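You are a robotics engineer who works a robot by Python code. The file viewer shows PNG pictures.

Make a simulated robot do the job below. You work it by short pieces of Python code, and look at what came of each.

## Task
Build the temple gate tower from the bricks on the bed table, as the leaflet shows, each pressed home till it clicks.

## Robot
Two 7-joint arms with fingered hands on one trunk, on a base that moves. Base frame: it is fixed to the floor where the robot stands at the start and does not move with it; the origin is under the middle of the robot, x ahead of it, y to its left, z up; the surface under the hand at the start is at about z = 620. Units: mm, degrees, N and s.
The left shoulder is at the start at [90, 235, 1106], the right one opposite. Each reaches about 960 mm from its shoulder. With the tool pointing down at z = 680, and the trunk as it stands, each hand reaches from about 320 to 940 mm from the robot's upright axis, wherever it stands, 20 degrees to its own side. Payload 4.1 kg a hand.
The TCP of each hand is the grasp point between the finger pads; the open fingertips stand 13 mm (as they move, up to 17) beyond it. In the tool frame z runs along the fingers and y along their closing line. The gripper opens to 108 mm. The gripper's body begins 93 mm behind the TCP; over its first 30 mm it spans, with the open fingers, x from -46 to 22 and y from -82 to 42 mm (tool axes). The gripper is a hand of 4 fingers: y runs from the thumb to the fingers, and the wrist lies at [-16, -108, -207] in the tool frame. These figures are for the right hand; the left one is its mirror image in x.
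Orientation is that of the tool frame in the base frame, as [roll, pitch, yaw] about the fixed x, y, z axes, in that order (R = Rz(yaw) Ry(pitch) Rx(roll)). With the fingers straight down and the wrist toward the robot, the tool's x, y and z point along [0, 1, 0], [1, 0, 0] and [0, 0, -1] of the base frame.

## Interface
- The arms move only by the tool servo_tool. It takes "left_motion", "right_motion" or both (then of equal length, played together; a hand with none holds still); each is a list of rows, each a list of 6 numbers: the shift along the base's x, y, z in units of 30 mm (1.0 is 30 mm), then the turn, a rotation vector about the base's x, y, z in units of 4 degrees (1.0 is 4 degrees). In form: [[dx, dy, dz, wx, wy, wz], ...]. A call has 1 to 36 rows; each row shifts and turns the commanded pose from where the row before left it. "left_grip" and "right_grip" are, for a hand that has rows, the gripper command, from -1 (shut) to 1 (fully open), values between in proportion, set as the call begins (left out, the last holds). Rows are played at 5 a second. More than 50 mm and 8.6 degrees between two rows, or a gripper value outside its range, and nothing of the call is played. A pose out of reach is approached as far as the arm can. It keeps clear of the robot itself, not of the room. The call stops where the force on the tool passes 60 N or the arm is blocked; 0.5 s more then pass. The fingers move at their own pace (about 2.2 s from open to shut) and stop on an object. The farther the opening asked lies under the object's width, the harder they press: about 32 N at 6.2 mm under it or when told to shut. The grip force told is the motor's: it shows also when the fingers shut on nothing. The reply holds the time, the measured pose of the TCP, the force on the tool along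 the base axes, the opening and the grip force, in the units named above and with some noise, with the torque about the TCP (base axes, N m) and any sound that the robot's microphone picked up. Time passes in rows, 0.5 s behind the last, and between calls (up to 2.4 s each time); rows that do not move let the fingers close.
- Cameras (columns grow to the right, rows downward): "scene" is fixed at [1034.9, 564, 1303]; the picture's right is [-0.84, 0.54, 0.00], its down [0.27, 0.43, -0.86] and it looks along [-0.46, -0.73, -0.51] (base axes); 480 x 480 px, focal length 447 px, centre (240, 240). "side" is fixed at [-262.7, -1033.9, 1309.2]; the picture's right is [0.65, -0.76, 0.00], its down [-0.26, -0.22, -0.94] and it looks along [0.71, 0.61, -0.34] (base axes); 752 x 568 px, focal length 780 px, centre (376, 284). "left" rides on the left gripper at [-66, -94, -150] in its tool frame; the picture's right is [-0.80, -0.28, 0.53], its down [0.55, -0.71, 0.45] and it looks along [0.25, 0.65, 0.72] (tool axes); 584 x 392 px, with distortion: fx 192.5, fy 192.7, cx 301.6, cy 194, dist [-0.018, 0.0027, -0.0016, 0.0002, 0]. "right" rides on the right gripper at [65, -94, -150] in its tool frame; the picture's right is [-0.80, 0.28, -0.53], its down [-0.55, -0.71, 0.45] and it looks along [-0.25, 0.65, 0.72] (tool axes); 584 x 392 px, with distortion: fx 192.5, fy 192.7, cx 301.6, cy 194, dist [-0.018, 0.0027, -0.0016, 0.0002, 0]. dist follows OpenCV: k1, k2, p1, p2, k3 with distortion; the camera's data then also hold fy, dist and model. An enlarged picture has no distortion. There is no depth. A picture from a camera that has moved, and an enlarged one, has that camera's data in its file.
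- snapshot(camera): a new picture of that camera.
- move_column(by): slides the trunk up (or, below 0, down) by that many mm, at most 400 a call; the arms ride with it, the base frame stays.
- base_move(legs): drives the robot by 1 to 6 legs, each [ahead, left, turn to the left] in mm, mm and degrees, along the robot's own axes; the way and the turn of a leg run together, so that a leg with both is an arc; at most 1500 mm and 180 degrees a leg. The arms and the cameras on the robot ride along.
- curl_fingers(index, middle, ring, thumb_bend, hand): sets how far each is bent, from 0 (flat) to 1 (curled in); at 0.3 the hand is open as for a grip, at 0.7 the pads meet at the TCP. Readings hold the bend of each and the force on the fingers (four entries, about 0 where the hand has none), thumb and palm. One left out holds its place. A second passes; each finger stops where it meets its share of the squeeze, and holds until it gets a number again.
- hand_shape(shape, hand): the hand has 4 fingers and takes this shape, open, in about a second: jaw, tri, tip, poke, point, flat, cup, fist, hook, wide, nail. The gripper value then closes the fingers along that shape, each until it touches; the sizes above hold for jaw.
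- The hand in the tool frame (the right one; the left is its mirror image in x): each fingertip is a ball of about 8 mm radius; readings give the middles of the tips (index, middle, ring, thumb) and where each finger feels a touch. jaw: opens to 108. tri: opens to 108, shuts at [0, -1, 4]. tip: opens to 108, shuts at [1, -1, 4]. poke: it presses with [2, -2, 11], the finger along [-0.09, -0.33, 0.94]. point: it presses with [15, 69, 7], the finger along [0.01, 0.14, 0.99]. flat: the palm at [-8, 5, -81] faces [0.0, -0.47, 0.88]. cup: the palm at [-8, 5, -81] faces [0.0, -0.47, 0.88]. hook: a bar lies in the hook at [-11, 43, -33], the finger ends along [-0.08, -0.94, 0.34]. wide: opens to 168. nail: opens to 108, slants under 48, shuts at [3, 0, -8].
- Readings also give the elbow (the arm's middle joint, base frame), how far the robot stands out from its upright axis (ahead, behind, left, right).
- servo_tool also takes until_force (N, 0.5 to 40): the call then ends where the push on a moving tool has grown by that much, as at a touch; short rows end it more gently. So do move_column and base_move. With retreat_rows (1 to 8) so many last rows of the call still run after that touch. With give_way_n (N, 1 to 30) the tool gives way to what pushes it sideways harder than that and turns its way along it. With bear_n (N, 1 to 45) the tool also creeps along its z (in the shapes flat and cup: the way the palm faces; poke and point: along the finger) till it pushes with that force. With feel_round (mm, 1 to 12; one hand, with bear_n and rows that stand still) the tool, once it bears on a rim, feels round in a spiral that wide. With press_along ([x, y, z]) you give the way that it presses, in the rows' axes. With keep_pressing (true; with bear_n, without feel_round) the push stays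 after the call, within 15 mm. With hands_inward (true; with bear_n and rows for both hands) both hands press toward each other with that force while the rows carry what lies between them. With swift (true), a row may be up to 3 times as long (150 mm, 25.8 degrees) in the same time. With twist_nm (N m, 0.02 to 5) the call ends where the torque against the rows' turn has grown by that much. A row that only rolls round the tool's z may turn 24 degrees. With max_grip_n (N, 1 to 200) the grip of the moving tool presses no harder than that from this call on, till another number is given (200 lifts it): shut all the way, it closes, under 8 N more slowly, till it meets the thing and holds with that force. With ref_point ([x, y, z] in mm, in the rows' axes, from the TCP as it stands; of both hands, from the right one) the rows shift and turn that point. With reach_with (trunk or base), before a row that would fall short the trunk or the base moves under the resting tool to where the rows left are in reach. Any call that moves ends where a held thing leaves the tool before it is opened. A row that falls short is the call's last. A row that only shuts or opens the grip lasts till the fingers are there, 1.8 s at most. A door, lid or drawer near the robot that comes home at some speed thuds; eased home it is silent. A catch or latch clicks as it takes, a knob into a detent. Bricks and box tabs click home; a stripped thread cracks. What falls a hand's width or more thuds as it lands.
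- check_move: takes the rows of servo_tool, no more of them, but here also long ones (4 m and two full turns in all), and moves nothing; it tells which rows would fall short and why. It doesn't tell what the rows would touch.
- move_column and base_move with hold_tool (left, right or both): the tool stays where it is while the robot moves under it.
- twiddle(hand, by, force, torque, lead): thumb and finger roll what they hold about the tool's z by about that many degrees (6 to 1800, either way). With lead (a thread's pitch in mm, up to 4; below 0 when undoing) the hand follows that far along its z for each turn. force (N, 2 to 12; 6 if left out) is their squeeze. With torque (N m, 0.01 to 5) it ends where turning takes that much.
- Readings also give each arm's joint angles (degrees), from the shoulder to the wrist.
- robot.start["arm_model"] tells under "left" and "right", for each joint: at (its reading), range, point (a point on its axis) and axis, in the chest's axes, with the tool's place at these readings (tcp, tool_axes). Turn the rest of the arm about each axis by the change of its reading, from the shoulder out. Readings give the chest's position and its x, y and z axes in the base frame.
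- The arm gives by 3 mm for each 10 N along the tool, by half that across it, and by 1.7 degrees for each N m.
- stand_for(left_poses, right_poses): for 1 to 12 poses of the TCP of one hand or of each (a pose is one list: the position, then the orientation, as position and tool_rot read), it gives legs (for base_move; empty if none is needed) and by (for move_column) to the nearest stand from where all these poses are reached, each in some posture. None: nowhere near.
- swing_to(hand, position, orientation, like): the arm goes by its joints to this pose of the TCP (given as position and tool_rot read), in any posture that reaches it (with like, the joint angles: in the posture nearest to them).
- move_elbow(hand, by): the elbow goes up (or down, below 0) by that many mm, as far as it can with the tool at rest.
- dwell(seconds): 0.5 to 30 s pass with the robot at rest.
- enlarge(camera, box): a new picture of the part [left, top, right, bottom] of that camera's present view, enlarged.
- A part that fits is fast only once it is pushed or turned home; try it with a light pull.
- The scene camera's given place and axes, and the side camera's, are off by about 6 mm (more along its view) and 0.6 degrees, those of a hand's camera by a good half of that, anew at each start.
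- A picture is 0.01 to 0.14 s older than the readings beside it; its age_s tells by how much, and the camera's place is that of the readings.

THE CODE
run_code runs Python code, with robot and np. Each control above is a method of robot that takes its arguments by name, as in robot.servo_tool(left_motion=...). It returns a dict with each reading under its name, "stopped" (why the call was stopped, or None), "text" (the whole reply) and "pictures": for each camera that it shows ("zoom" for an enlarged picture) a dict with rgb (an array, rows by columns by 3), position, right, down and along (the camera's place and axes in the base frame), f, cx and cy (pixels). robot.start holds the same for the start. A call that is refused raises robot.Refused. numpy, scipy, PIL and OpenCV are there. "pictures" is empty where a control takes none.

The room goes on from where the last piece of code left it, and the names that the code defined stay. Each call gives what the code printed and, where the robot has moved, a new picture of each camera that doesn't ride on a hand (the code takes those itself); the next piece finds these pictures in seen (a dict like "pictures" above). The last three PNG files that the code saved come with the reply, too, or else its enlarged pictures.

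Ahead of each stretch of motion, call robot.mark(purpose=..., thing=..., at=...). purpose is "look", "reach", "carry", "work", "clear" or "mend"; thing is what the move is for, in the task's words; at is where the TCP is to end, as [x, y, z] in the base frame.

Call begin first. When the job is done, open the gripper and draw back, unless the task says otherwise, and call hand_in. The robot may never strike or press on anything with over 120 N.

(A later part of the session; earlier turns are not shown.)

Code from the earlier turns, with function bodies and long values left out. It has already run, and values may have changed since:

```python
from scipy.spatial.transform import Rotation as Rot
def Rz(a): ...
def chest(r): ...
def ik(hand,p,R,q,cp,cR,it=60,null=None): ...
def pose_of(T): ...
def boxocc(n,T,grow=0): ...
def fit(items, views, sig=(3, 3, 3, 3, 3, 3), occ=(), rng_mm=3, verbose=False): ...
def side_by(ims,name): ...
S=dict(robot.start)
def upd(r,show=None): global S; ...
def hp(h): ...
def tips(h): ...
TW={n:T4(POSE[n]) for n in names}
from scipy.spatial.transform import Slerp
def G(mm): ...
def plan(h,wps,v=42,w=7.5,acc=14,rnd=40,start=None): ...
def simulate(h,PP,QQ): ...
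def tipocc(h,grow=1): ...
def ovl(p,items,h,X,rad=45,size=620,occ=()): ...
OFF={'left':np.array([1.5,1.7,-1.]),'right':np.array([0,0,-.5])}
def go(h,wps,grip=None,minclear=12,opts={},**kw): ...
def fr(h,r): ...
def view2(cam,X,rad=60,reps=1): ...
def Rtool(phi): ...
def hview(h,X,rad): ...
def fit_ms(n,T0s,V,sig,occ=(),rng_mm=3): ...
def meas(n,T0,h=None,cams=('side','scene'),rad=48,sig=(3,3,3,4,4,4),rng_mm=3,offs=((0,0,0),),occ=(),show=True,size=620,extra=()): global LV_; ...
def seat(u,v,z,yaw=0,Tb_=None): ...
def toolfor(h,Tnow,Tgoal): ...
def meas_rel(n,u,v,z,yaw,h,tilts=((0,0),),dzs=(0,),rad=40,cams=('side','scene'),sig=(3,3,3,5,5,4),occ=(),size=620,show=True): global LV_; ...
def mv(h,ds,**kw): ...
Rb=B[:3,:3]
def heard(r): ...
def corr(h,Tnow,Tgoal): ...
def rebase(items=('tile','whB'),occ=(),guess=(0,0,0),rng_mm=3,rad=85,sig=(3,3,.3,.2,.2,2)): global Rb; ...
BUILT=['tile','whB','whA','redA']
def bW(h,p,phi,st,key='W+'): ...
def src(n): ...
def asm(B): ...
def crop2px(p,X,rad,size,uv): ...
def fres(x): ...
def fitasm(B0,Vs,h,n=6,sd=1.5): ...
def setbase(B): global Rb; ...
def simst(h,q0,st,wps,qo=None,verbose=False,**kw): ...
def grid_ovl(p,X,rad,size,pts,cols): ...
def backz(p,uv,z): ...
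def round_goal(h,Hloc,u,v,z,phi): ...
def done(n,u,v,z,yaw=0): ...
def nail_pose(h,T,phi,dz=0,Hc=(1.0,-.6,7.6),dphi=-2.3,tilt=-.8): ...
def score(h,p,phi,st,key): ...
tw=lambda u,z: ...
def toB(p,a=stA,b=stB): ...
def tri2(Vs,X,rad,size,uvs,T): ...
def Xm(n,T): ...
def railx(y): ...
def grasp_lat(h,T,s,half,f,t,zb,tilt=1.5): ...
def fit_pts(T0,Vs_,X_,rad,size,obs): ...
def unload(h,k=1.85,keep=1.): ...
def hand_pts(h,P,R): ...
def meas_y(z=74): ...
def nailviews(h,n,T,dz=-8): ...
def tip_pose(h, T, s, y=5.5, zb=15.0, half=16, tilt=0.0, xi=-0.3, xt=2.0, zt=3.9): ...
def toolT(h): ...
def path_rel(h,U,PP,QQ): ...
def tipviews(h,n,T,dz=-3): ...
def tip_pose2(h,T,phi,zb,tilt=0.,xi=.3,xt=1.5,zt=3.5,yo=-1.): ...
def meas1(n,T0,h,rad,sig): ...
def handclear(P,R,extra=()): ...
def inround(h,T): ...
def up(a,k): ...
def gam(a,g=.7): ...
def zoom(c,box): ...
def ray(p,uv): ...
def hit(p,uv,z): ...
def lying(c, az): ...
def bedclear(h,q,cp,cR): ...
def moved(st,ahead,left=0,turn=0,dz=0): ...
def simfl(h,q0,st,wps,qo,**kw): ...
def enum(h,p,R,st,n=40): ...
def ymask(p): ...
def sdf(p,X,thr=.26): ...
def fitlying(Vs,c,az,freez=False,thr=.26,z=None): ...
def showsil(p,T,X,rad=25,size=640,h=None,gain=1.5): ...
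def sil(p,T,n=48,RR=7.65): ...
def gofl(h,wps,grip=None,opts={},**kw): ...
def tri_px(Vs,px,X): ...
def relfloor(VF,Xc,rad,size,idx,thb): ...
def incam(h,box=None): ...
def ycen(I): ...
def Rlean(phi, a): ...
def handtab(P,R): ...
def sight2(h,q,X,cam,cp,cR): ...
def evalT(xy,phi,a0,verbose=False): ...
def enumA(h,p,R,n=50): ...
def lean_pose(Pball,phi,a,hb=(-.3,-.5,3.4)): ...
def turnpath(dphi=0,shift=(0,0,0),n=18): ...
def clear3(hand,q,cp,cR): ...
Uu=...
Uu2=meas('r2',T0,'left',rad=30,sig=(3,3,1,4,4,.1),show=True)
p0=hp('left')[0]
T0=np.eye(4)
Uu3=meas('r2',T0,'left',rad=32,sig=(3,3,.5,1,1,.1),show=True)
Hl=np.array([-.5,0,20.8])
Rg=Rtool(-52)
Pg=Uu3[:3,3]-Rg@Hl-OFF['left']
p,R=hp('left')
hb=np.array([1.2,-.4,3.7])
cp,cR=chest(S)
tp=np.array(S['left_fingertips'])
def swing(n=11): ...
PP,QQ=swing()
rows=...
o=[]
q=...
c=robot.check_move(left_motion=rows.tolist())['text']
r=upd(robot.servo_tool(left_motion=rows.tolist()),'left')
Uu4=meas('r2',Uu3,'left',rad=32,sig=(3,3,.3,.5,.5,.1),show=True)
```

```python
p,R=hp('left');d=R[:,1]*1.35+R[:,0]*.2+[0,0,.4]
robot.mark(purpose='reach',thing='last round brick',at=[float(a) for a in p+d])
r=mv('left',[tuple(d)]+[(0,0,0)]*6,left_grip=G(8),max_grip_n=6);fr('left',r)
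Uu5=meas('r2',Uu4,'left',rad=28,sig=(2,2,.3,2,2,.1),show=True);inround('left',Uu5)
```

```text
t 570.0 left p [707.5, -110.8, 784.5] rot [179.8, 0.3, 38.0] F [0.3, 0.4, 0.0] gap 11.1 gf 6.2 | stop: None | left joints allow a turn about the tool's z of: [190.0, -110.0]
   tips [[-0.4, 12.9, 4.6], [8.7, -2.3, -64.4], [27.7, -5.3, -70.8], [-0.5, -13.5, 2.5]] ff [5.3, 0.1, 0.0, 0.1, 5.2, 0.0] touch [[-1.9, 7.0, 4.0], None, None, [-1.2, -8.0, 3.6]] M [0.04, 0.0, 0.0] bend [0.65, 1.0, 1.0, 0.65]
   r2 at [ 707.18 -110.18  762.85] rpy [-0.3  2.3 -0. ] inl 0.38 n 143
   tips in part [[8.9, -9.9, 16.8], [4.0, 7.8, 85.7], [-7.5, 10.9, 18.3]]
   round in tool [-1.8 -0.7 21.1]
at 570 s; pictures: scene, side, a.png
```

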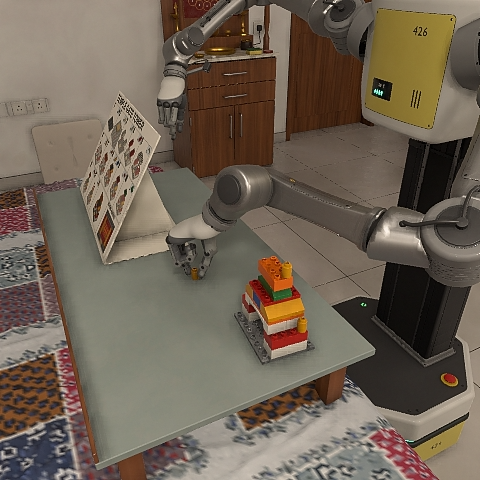

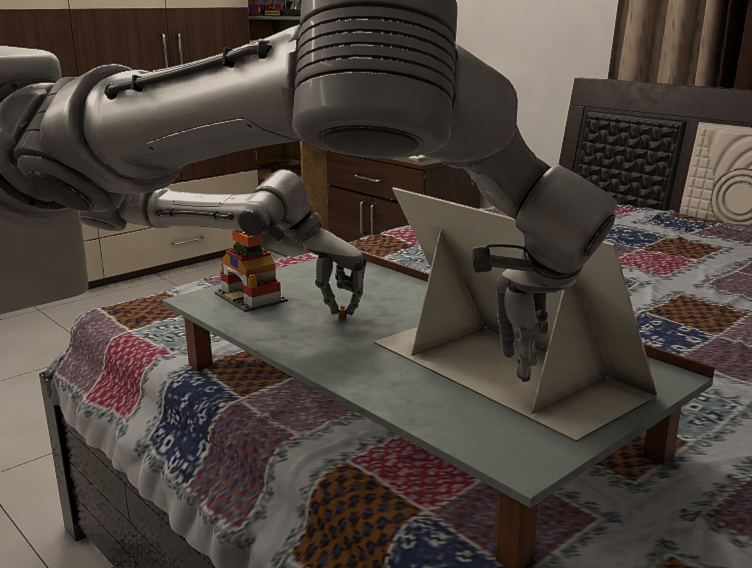

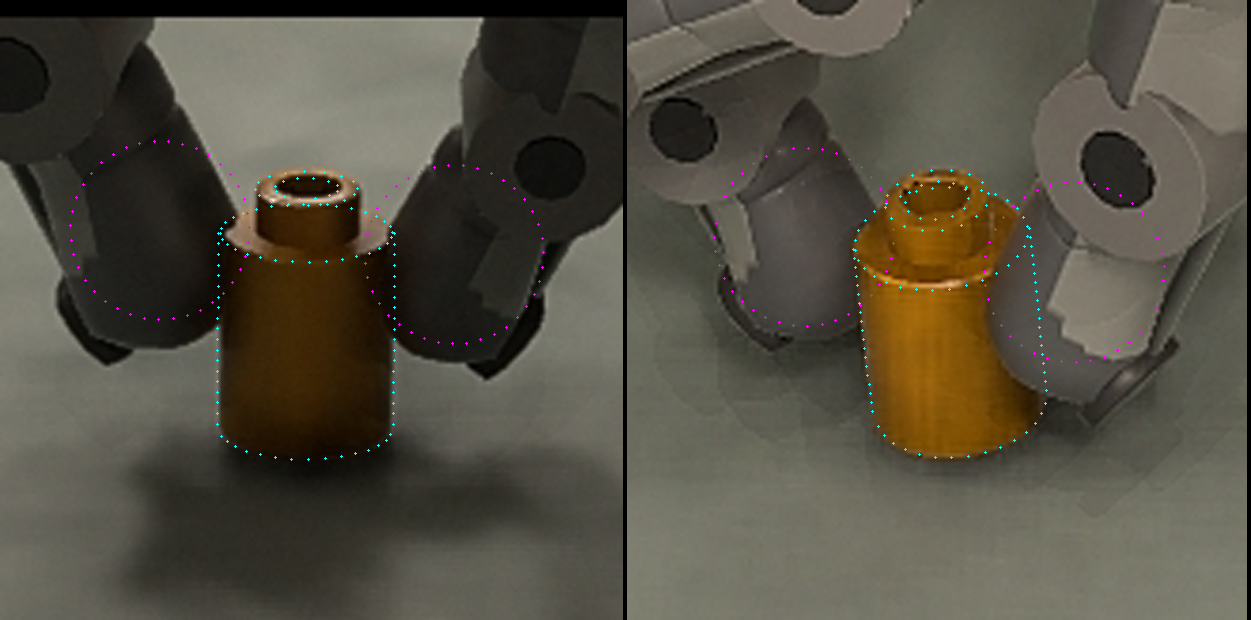

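```python
print(BUILT)
b0=TW['base'].copy()
Vs=rebase(items=tuple(BUILT),occ=tipocc('left'));setbase(TW['base'])
print(pose_of(b0),pose_of(TW['base']),seat(-24,8,134.4)[:3,3])
Xs=seat(-24,8,134.4)[:3,3]
Vt=[view2(c_,Xs+[0,15,0],50) for c_ in('side','scene')]
side_by([ovl(p_,[(n,TW[n]) for n in('orBr','r1')]+[('r2',seat(-24,8,134.4))],None,Xs+[0,15,0],48,760) for p_ in Vt],'a.png')
```

```text
['tile', 'whB', 'whA', 'redA', 'redB', 'archA', 'archB', 'r3', 'r4', 'orA', 'orB', 'yelA', 'blue', 'yelB', 'redP', 'grA', 'grB', 'orBr', 'r1']
   base [670.31 103.97 762.05  78.13] d [ 0.01  0.01  0.    0.03  0.07 -0.01] inl 0.64 n 5031
[670.3  103.96 762.05  78.14] [670.31 103.97 762.05  78.13] [657.55  82.13 896.45]
at 570 s; pictures: a.png
```

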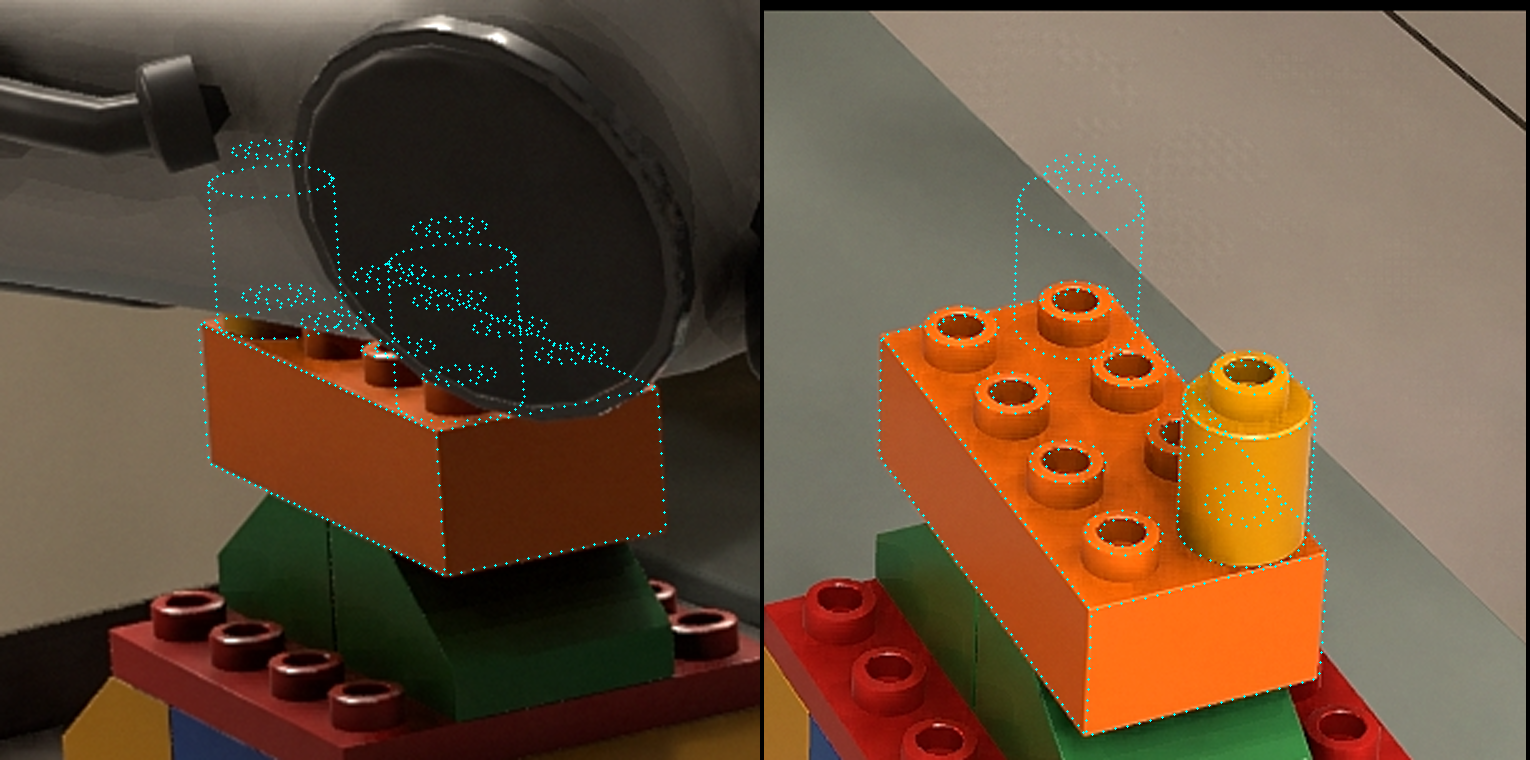

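```python
p,R=hp('left')
Hloc=np.array([-1.5,-.4,20.3])
Pg,Rg=round_goal('left',Hloc,-24,8,134.4+9.5,-52)
robot.mark(purpose='carry',thing='last round brick to the top of the tower',at=[float(a) for a in Pg])
r=mv('left',[(0,0,4),(0,1,10),(-1,2,12),(-1,2,8)]);fr('left',r)
T0=Uu5.copy();T0[:3,3]+=[-2,5,34]
Uu6=meas('r2',T0,'left',rad=28,sig=(2,2,2,3,3,.1),show=True);inround('left',Uu6)
print(Pg)
```

```text
t 571.3 left p [705.6, -104.7, 817.3] rot [179.8, 0.3, 38.0] F [-0.8, 0.8, -0.6] gap 11.1 gf 5.9 | stop: None | left joints allow a turn about the tool's z of: [190.0, -90.0]
   tips [[-0.4, 12.9, 4.6], [8.7, -2.3, -64.4], [27.7, -5.3, -70.8], [-0.5, -13.5, 2.5]] ff [5.3, 0.0, 0.0, 0.0, 5.2, 0.0] touch [[-2.2, 8.5, 3.2], None, None, [-0.6, -7.9, 2.6]] M [-0.06, 0.02, -0.03] bend [0.65, 1.0, 1.0, 0.65]
   r2 at [ 705.23 -104.41  796.74] rpy [0.7 2.8 0. ] inl 0.54 n 132
   tips in part [[8.8, -9.2, 16.0], [3.4, 9.6, 84.5], [-7.6, 11.5, 16.9]]
   round in tool [-2.1 -0.5 20. ]
[657.37  81.43 926.85]
at 571 s; pictures: scene, side, a.png
```

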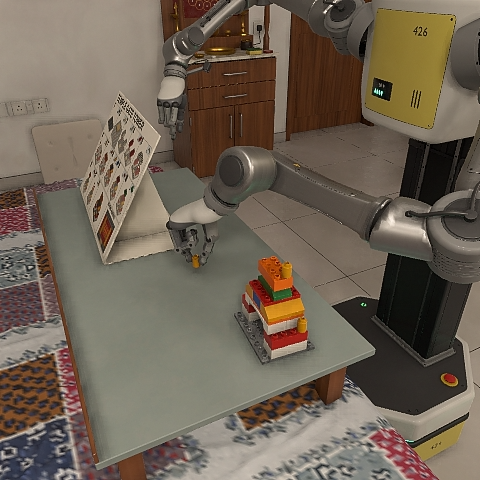

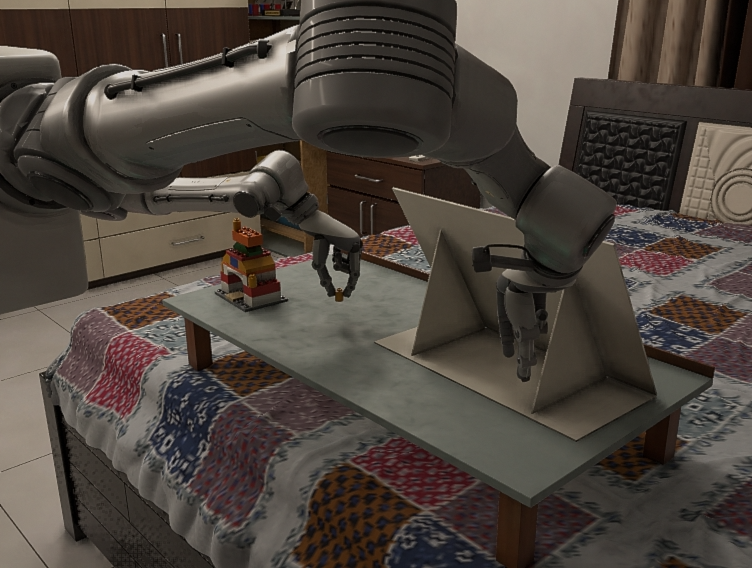

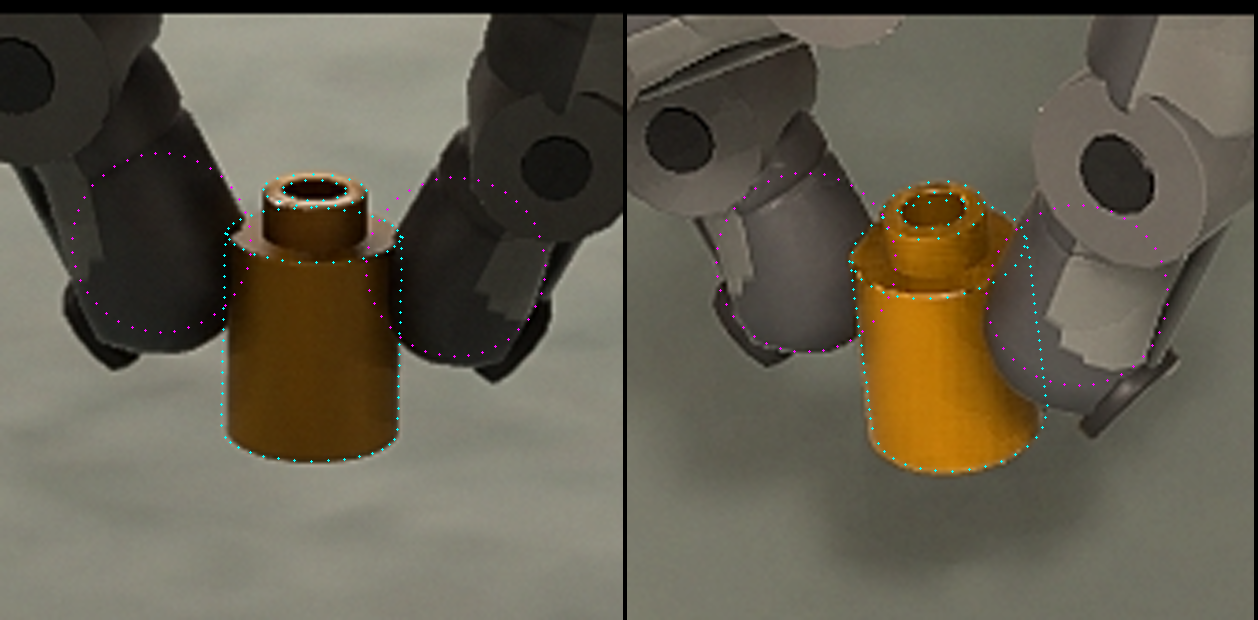

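```python
Uh=Uu6.copy();Uh[:3,:3]=Rot.from_euler('xyz',[.2,2.5,0],degrees=True).as_matrix()
Tg=np.eye(4);Tg[:3,3]=seat(-24,8,134.4+9.5)[:3,3]
Pg,Rg=toolfor('left',Uh,Tg);print(Pg)
wps=[((690,-50,915),Rg),(Pg+[3,-38,14],Rg),(Pg+[0,-4,9],Rg),(Pg,Rg)]
rows,PP,QQ=plan('left',wps,v=32,acc=9,rnd=30)
print(path_rel('left',Uh,PP,QQ).tolist(),simulate('left',PP,QQ),min(handclear(a,b,extra=[([16,0,0],[32,16,158])]).min() for a,b in zip(PP,QQ)))
```

```text
[657.04  81.9  926.57]
[[-197.0, -77.0, 35.0, -78.0], [-194.0, -76.0, 40.0, -78.0], [-187.0, -72.0, 53.0, -78.0], [-177.0, -67.0, 73.0, -78.0], [-164.0, -60.0, 98.0, -78.0], [-150.0, -53.0, 122.0, -78.0], [-130.0, -42.0, 136.0, -78.0], [-106.0, -28.0, 144.0, -78.0], [-81.0, -14.0, 152.0, -78.0], [-56.0, -2.0, 156.0, -78.0], [-36.0, 5.0, 154.0, -78.0], [-26.0, 8.0, 148.0, -78.0], [-24.0, 8.0, 144.0, -78.0]] {'clear': 48, 'margin': 14, 'ok': True, 'other': 370, 'q': array([ 38.,  68., -41., 129.,  63., -59.,  20.])} 72.0
at 571 s; pictures: none, as the robot has not moved
```

```python
robot.mark(purpose='carry',thing='last round brick to the top of the tower',at=[float(a) for a in Pg])
r=go('left',wps,v=32,acc=9,rnd=30);fr('left',r)
OC=[boxocc('r1',TW['r1'],-.15)]
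Uv=meas_rel('r2',-24,8,134.4+9.5,0,'left',rad=30,sig=(3,3,3,4,4,.1),occ=OC,size=760);inround('left',Uv)
```

```text
t 574.2 left p [655.8, 81.5, 927.7] rot [178.4, -1.8, 38.1] F [0.1, 0.3, 0.8] gap 11.0 gf 6.0 | stop: None | left joints allow a turn about the tool's z of: [210.0, -130.0]
   err [ 1.24  0.4  -1.13] q [38.0, 68.5, -40.7, 130.4, 62.3, -60.2, 20.9] clear 130 sim 48
   tips [[-0.4, 12.9, 4.6], [8.7, -2.3, -64.4], [27.7, -5.3, -70.8], [-0.5, -13.5, 2.5]] ff [5.6, 0.1, 0.1, 0.0, 5.5, 0.0] touch [[-2.4, 8.0, 4.1], None, None, [-1.1, -8.1, 3.0]] M [-0.04, -0.01, -0.03] bend [0.65, 1.0, 1.0, 0.66]
   r2 off seat (u,v,z,rx,ry,rz) [ 1.1  -0.85  0.39 -0.61 -2.85  0.02] inl 0.51 n 132
   round in tool [ 0.4 -0.  20.8]
at 574 s; pictures: scene, side, a.png
```

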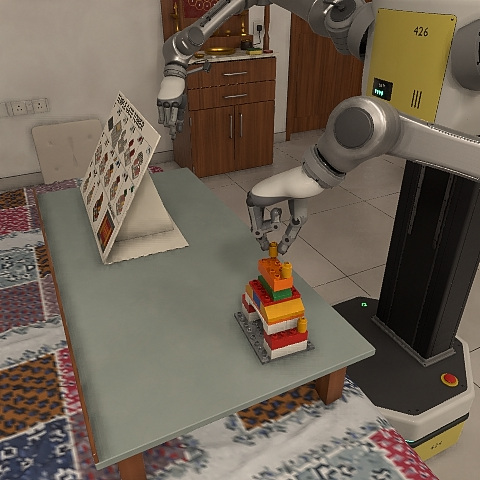

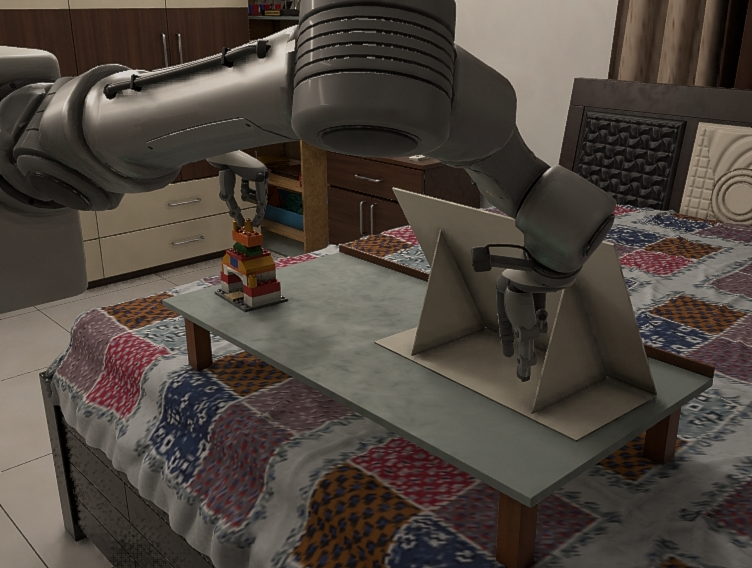

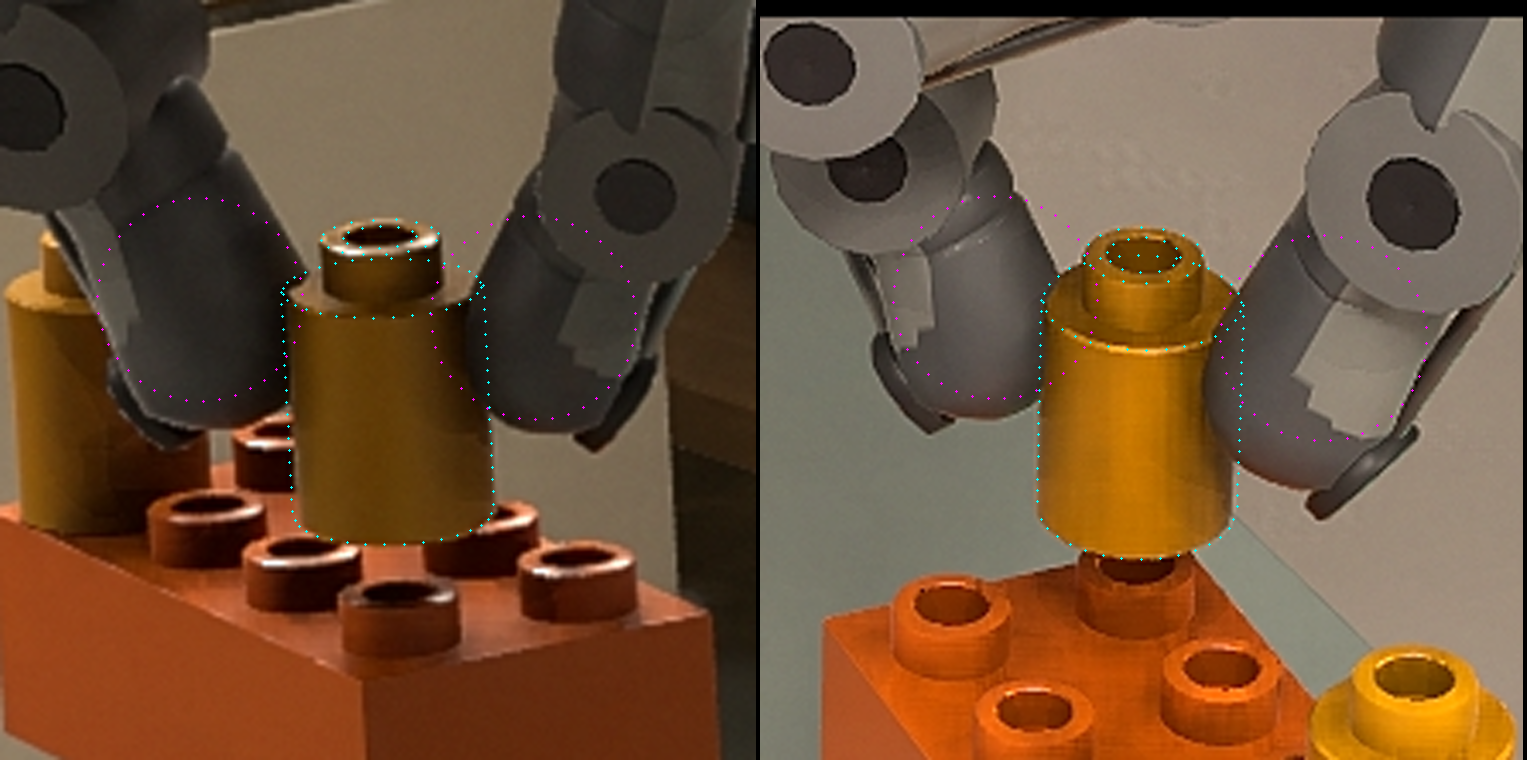

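```python
for k in range(2): Uv_=meas_rel('r2',-24,8,134.4+9.5,0,'left',tilts=((0,0),(0,-3),(0,3),(3,0),(-3,0)),rad=30,sig=(3,3,3,6,6,.1),occ=OC,size=760,show=False)
X=Uv[:3,3]+[0,0,5]
ph=hview('left',X,40)
def camfix(p,items,sig=(4,4,4,.6,.6,.6)):
    Ts,d,info=fit([(n,TW[n]) for n in items],[p],sig=sig,occ=tipocc('left')+[boxocc('r2',Uv,0)],rng_mm=4)
    D=Ts[0]@np.linalg.inv(TW[items[0]]);Di=np.linalg.inv(D);p=dict(p)
    p['position']=Di[:3,:3]@p['position']+Di[:3,3]
    for k in('right','down','along'): p[k]=Di[:3,:3]@np.array(p[k])
    print('camfix',d.round(2),info['inl'],info['n']);return p
ims=[ovl(ph,[('orBr',TW['orBr']),('r1',TW['r1']),('r2',Uv)],None,X,38,760)]
try:
    ph2=camfix(ph,('orBr','grA','grB','redP'))
    ims.append(ovl(ph2,[('orBr',TW['orBr']),('r1',TW['r1']),('r2',Uv)],None,X,38,760))
except Exception as e: print(e)
side_by(ims,'a.png')
```

```text
r2 off seat (u,v,z,rx,ry,rz) [ 1.2  -0.88  0.43 -0.73 -3.24  0.02] inl 0.55 n 131
   r2 off seat (u,v,z,rx,ry,rz) [ 1.32 -0.91  0.45 -0.54 -3.58  0.03] inl 0.55 n 133
camfix [ 1.18 -1.99 -0.94  0.28  0.04  0.11] 0.7671840354767184 392
at 574 s; pictures: a.png
```

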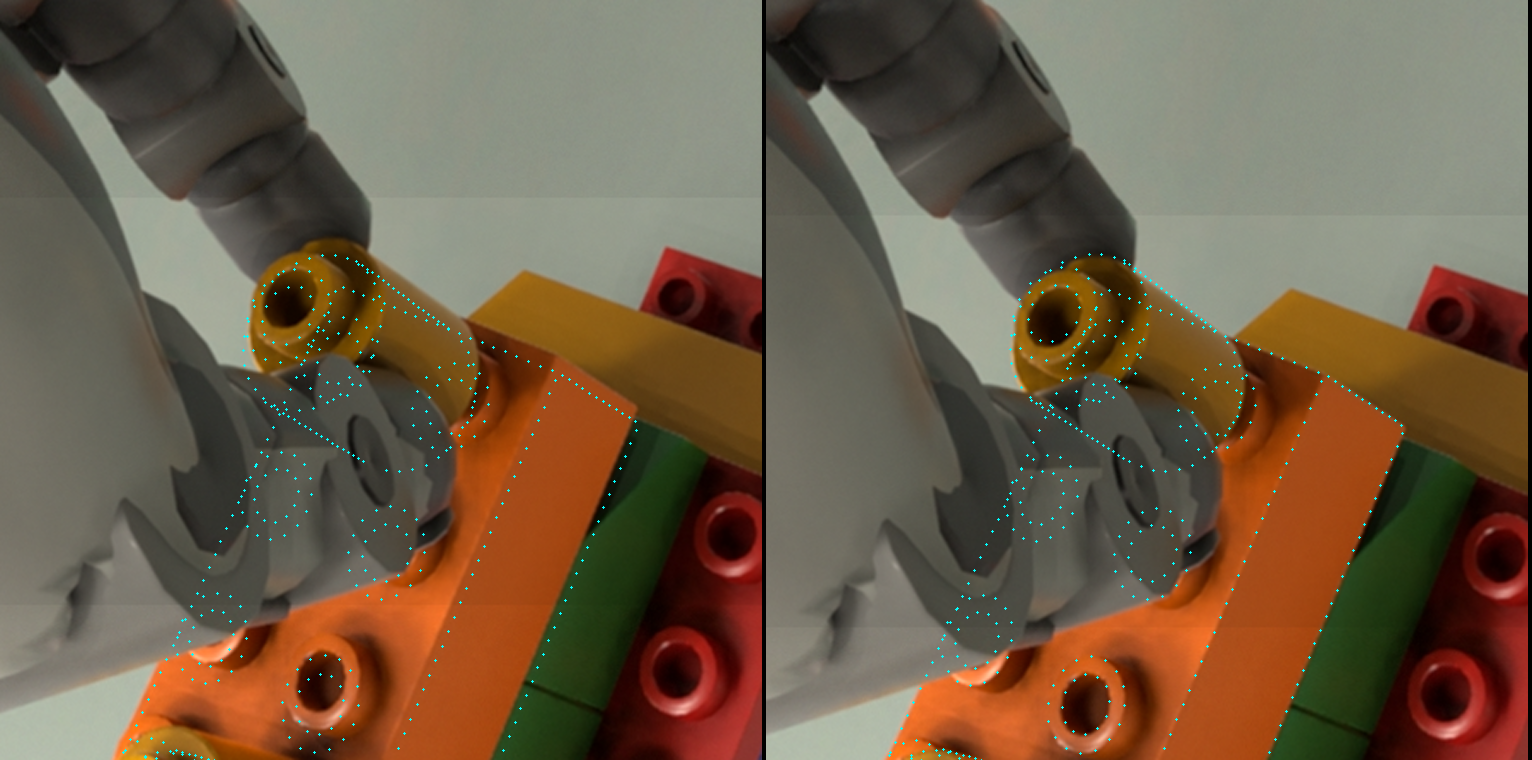

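```python
def meas3(z,U0,h='left',show=True):
    X=U0[:3,3]+[0,0,10]
    Vs=[view2(c_,X,30) for c_ in('side','scene')]
    global Uv;Uv=U0
    ph2=camfix(hview(h,X-[0,0,5],40),('orBr','grA','grB','redP'))
    tp=tips(h)+OFF[h]
    res=[]
    for V in (Vs,Vs+[ph2]):
        U,info=fit_ms('r2',[U0],V,(3,3,3,6,6,.1),OC+tipocc(h),1.5)
        L=np.linalg.inv(seat(-24,8,z))@U;e=np.r_[L[:3,3],Rot.from_matrix(L[:3,:3]).as_euler('xyz',degrees=True)]
        print('  off',e.round(2),'inl %.2f n %d'%(info['inl'],info['n']))
    if show: side_by([ovl(p_,[('orBr',TW['orBr']),('r2',U)],None,X,22,620) for p_ in Vs+[ph2]],'a.png')
    return U
Uw=meas3(134.4+9.5,Uv)
```

```text
camfix [ 1.14 -1.98 -0.88  0.25  0.01  0.11] 0.7671840354767184 390
  off [ 1.15 -0.86  0.41 -0.39 -2.65  0.  ] inl 0.52 n 131
  off [ 1.14 -0.85  0.38 -0.35 -2.33  0.  ] inl 0.57 n 163
at 574 s; pictures: a.png
```

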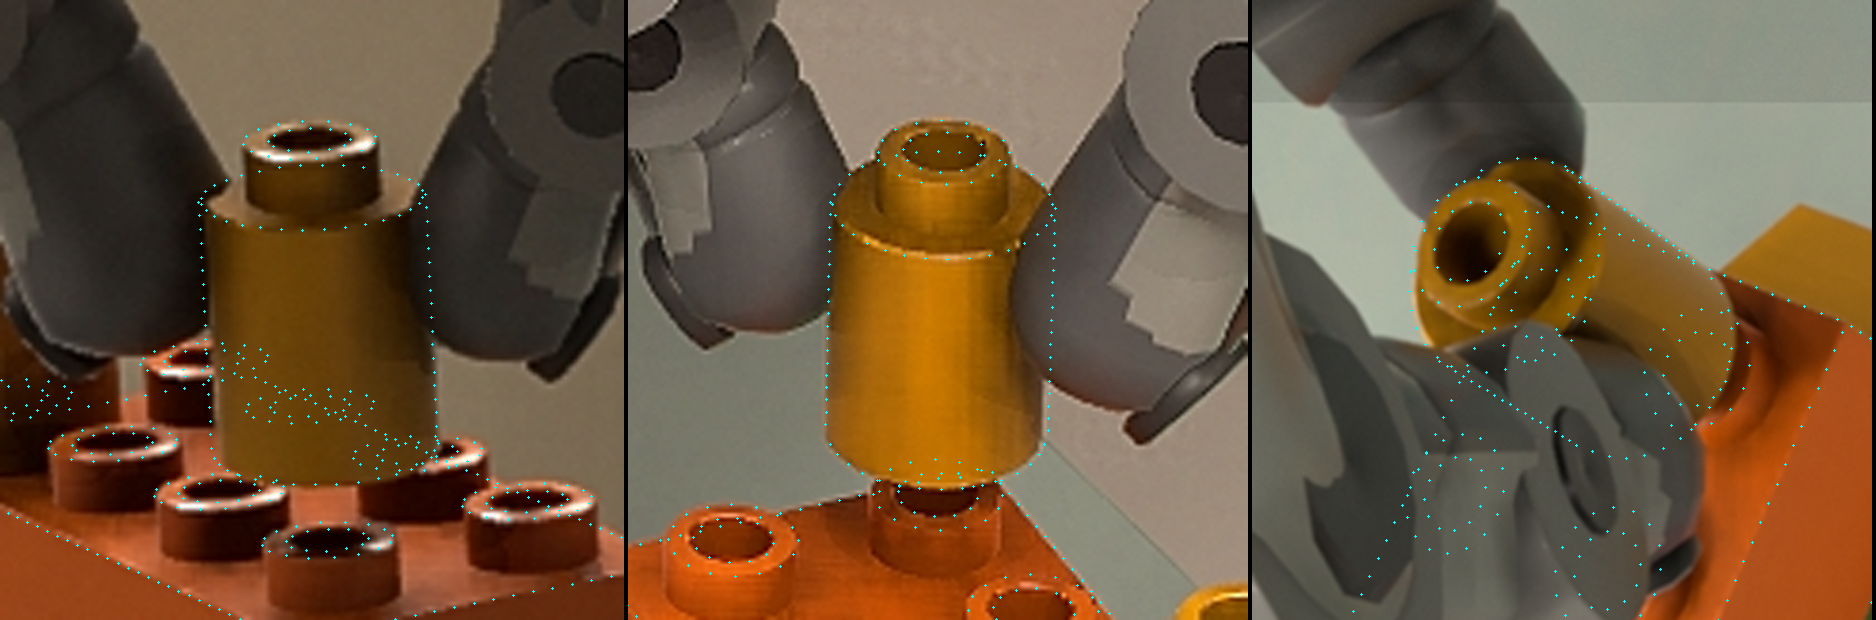

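```python
Uc=seat(-24,8,134.4+9.5)@np.block([[Rot.from_euler('xyz',[-.35,-1.9,0],degrees=True).as_matrix(),np.array([[1.1],[-.85],[.38]])],[np.zeros((1,3)),np.ones((1,1))]])
c_=corr('left',Uc,seat(-24,8,134.4+6));print(c_.round(2))
r=mv('left',[tuple(c_*.6),tuple(c_*.4)]);fr('left',r)
Uw=meas3(134.4+6,seat(-24,8,134.4+6))
```

```text
[-0.79 -0.25 -3.87 -1.79  0.73  0.01]
t 575.2 left p [656.6, 81.6, 923.7] rot [177.5, -0.3, 37.9] F [-0.3, 0.0, -0.1] gap 11.0 gf 6.1 | stop: None | left joints allow a turn about the tool's z of: [200.0, -130.0]
   tips [[-0.4, 12.9, 4.6], [8.7, -2.3, -64.4], [27.7, -5.3, -70.8], [-0.5, -13.5, 2.5]] ff [5.4, 0.1, 0.1, 0.0, 5.4, 0.0] touch [[-3.1, 7.7, 4.0], None, None, [-1.4, -7.8, 3.3]] M [-0.02, -0.01, -0.01] bend [0.65, 1.0, 1.0, 0.66]
camfix [ 0.42 -2.35 -0.94  0.24  0.03  0.1 ] 0.764172335600907 374
  off [-0.35 -1.36  0.17  0.05  0.44  0.  ] inl 0.57 n 133
  off [ 0.25 -1.38  0.22  0.05 -0.7   0.  ] inl 0.56 n 164
at 575 s; pictures: scene, side, a.png
```

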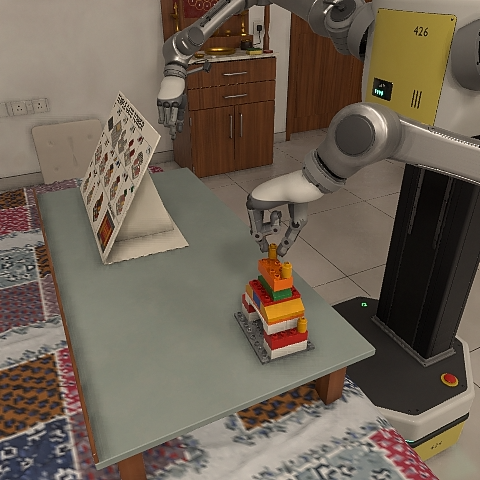

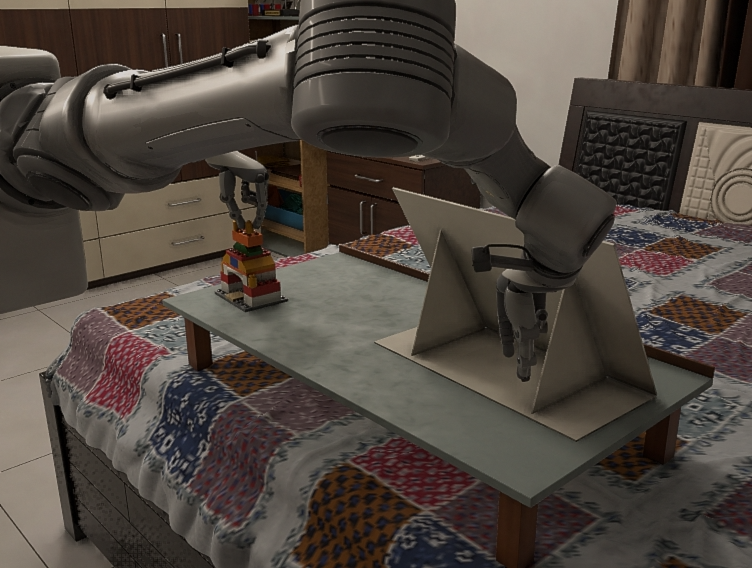

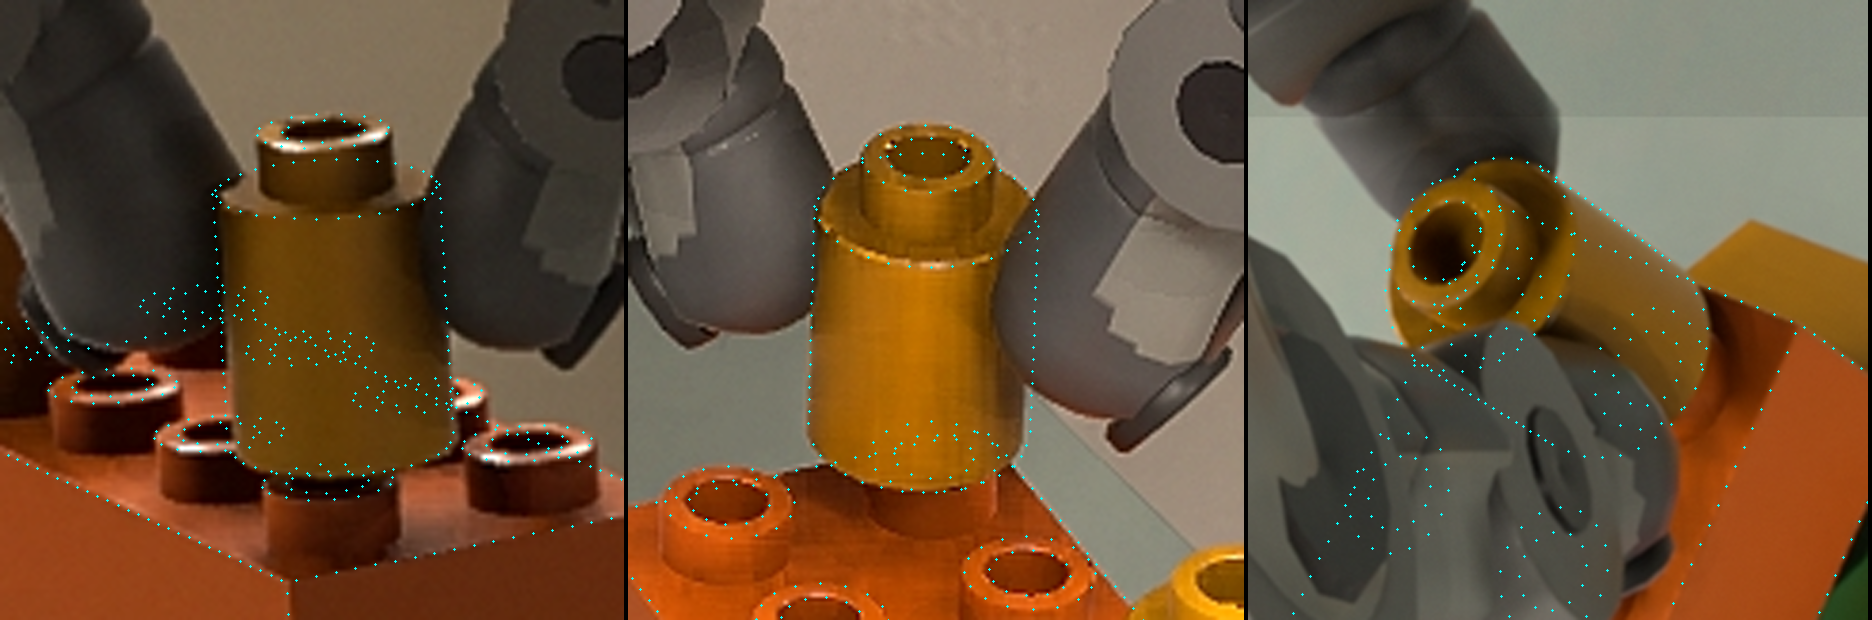

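```python
d=Rb[:,1]*1.35-Rb[:,0]*.1+[0,0,-.7]
r=mv('left',[tuple(d)]);fr('left',r)
Uw=meas3(134.4+5.5,seat(-24,8,134.4+5.5))
```

```text
t 575.9 left p [654.8, 81.4, 922.7] rot [177.4, -0.3, 38.1] F [0.2, -0.5, -0.6] gap 11.0 gf 5.7 | stop: None | left joints allow a turn about the tool's z of: [200.0, -130.0]
   tips [[-0.4, 12.9, 4.6], [8.7, -2.3, -64.4], [27.7, -5.3, -70.8], [-0.5, -13.5, 2.5]] ff [5.4, 0.0, 0.0, 0.0, 5.4, 0.0] touch [[-1.6, 7.9, 3.9], None, None, [-1.1, -8.4, 3.2]] M [0.03, 0.01, -0.01] bend [0.65, 1.0, 1.0, 0.66]
camfix [ 1.44 -3.71 -0.36  0.3  -0.03  0.07] 0.7674418604651163 365
  off [-0.98  0.23 -0.52  0.11  1.18  0.  ] inl 0.57 n 125
  off [-0.25 -0.1  -0.43 -0.66 -0.52  0.  ] inl 0.57 n 158
at 576 s; pictures: scene, side, a.png
```

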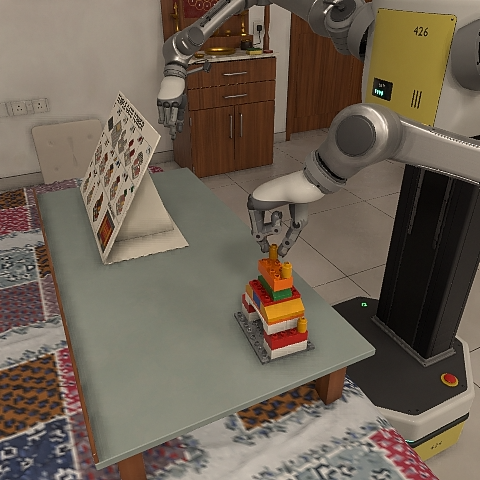

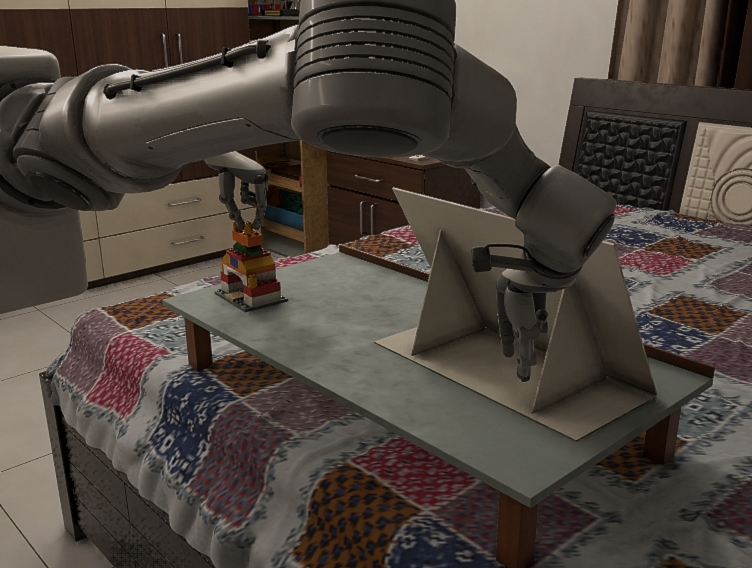

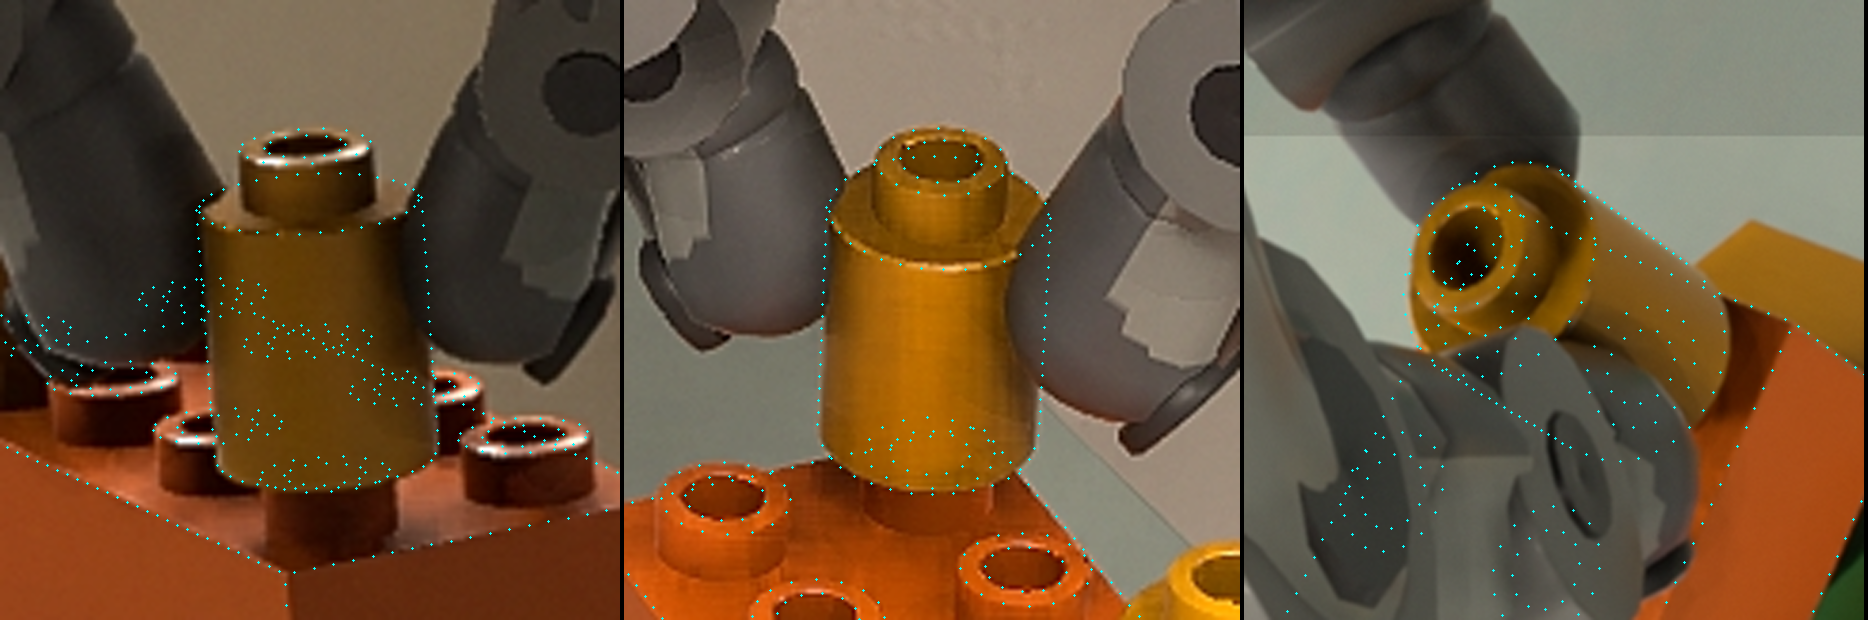

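```python
p0=hp('left')[0]
robot.mark(purpose='work',thing='press the last round brick home',at=[float(a) for a in p0-[0,0,5]])
d=Rb[:,0]*.3
r=mv('left',[(d[0],d[1],-1.5),(0,0,-1.3),(0,0,-1.2),(0,0,-1.),(0,0,-1.),(0,0,-1.)],until_force=3.5);fr('left',r);print(heard(r))
Uw=meas3(134.4,seat(-24,8,134.4+2))
```

```text
t 578.0 left p [655.1, 82.3, 918.3] rot [177.3, -0.3, 38.0] F [0.4, -0.6, 2.0] gap 11.0 gf 6.3 | stop: stopped in row 6 (left hand): the force on the tool changed by as much as was asked; the commanded pose now lies on the row's line, as far along as the tool got | left joints allow a turn about the tool's z of: [200.0, -130.0] stopped in row 6 (left hand): the force on the tool changed by as much as was asked; the commanded pose now lies on the row's line, as far along as the tool got
   tips [[-0.4, 12.9, 4.6], [8.7, -2.3, -64.4], [27.7, -5.3, -70.8], [-0.5, -13.5, 2.5]] ff [5.9, 0.1, 0.1, 0.0, 5.5, 0.0] touch [[-1.7, 7.9, 3.8], None, None, [-1.2, -7.9, 3.1]] M [-0.02, 0.0, 0.01] bend [0.65, 1.0, 1.0, 0.66]
[]
camfix [ 1.29 -2.51  0.65  0.32 -0.07  0.11] 0.7658536585365854 348
  off [-0.29  0.    0.25 -0.82  0.08 -0.  ] inl 0.59 n 121
  off [-0.02  0.    0.26 -0.78 -0.25  0.  ] inl 0.64 n 154
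at 578 s; pictures: scene, side, a.png
```

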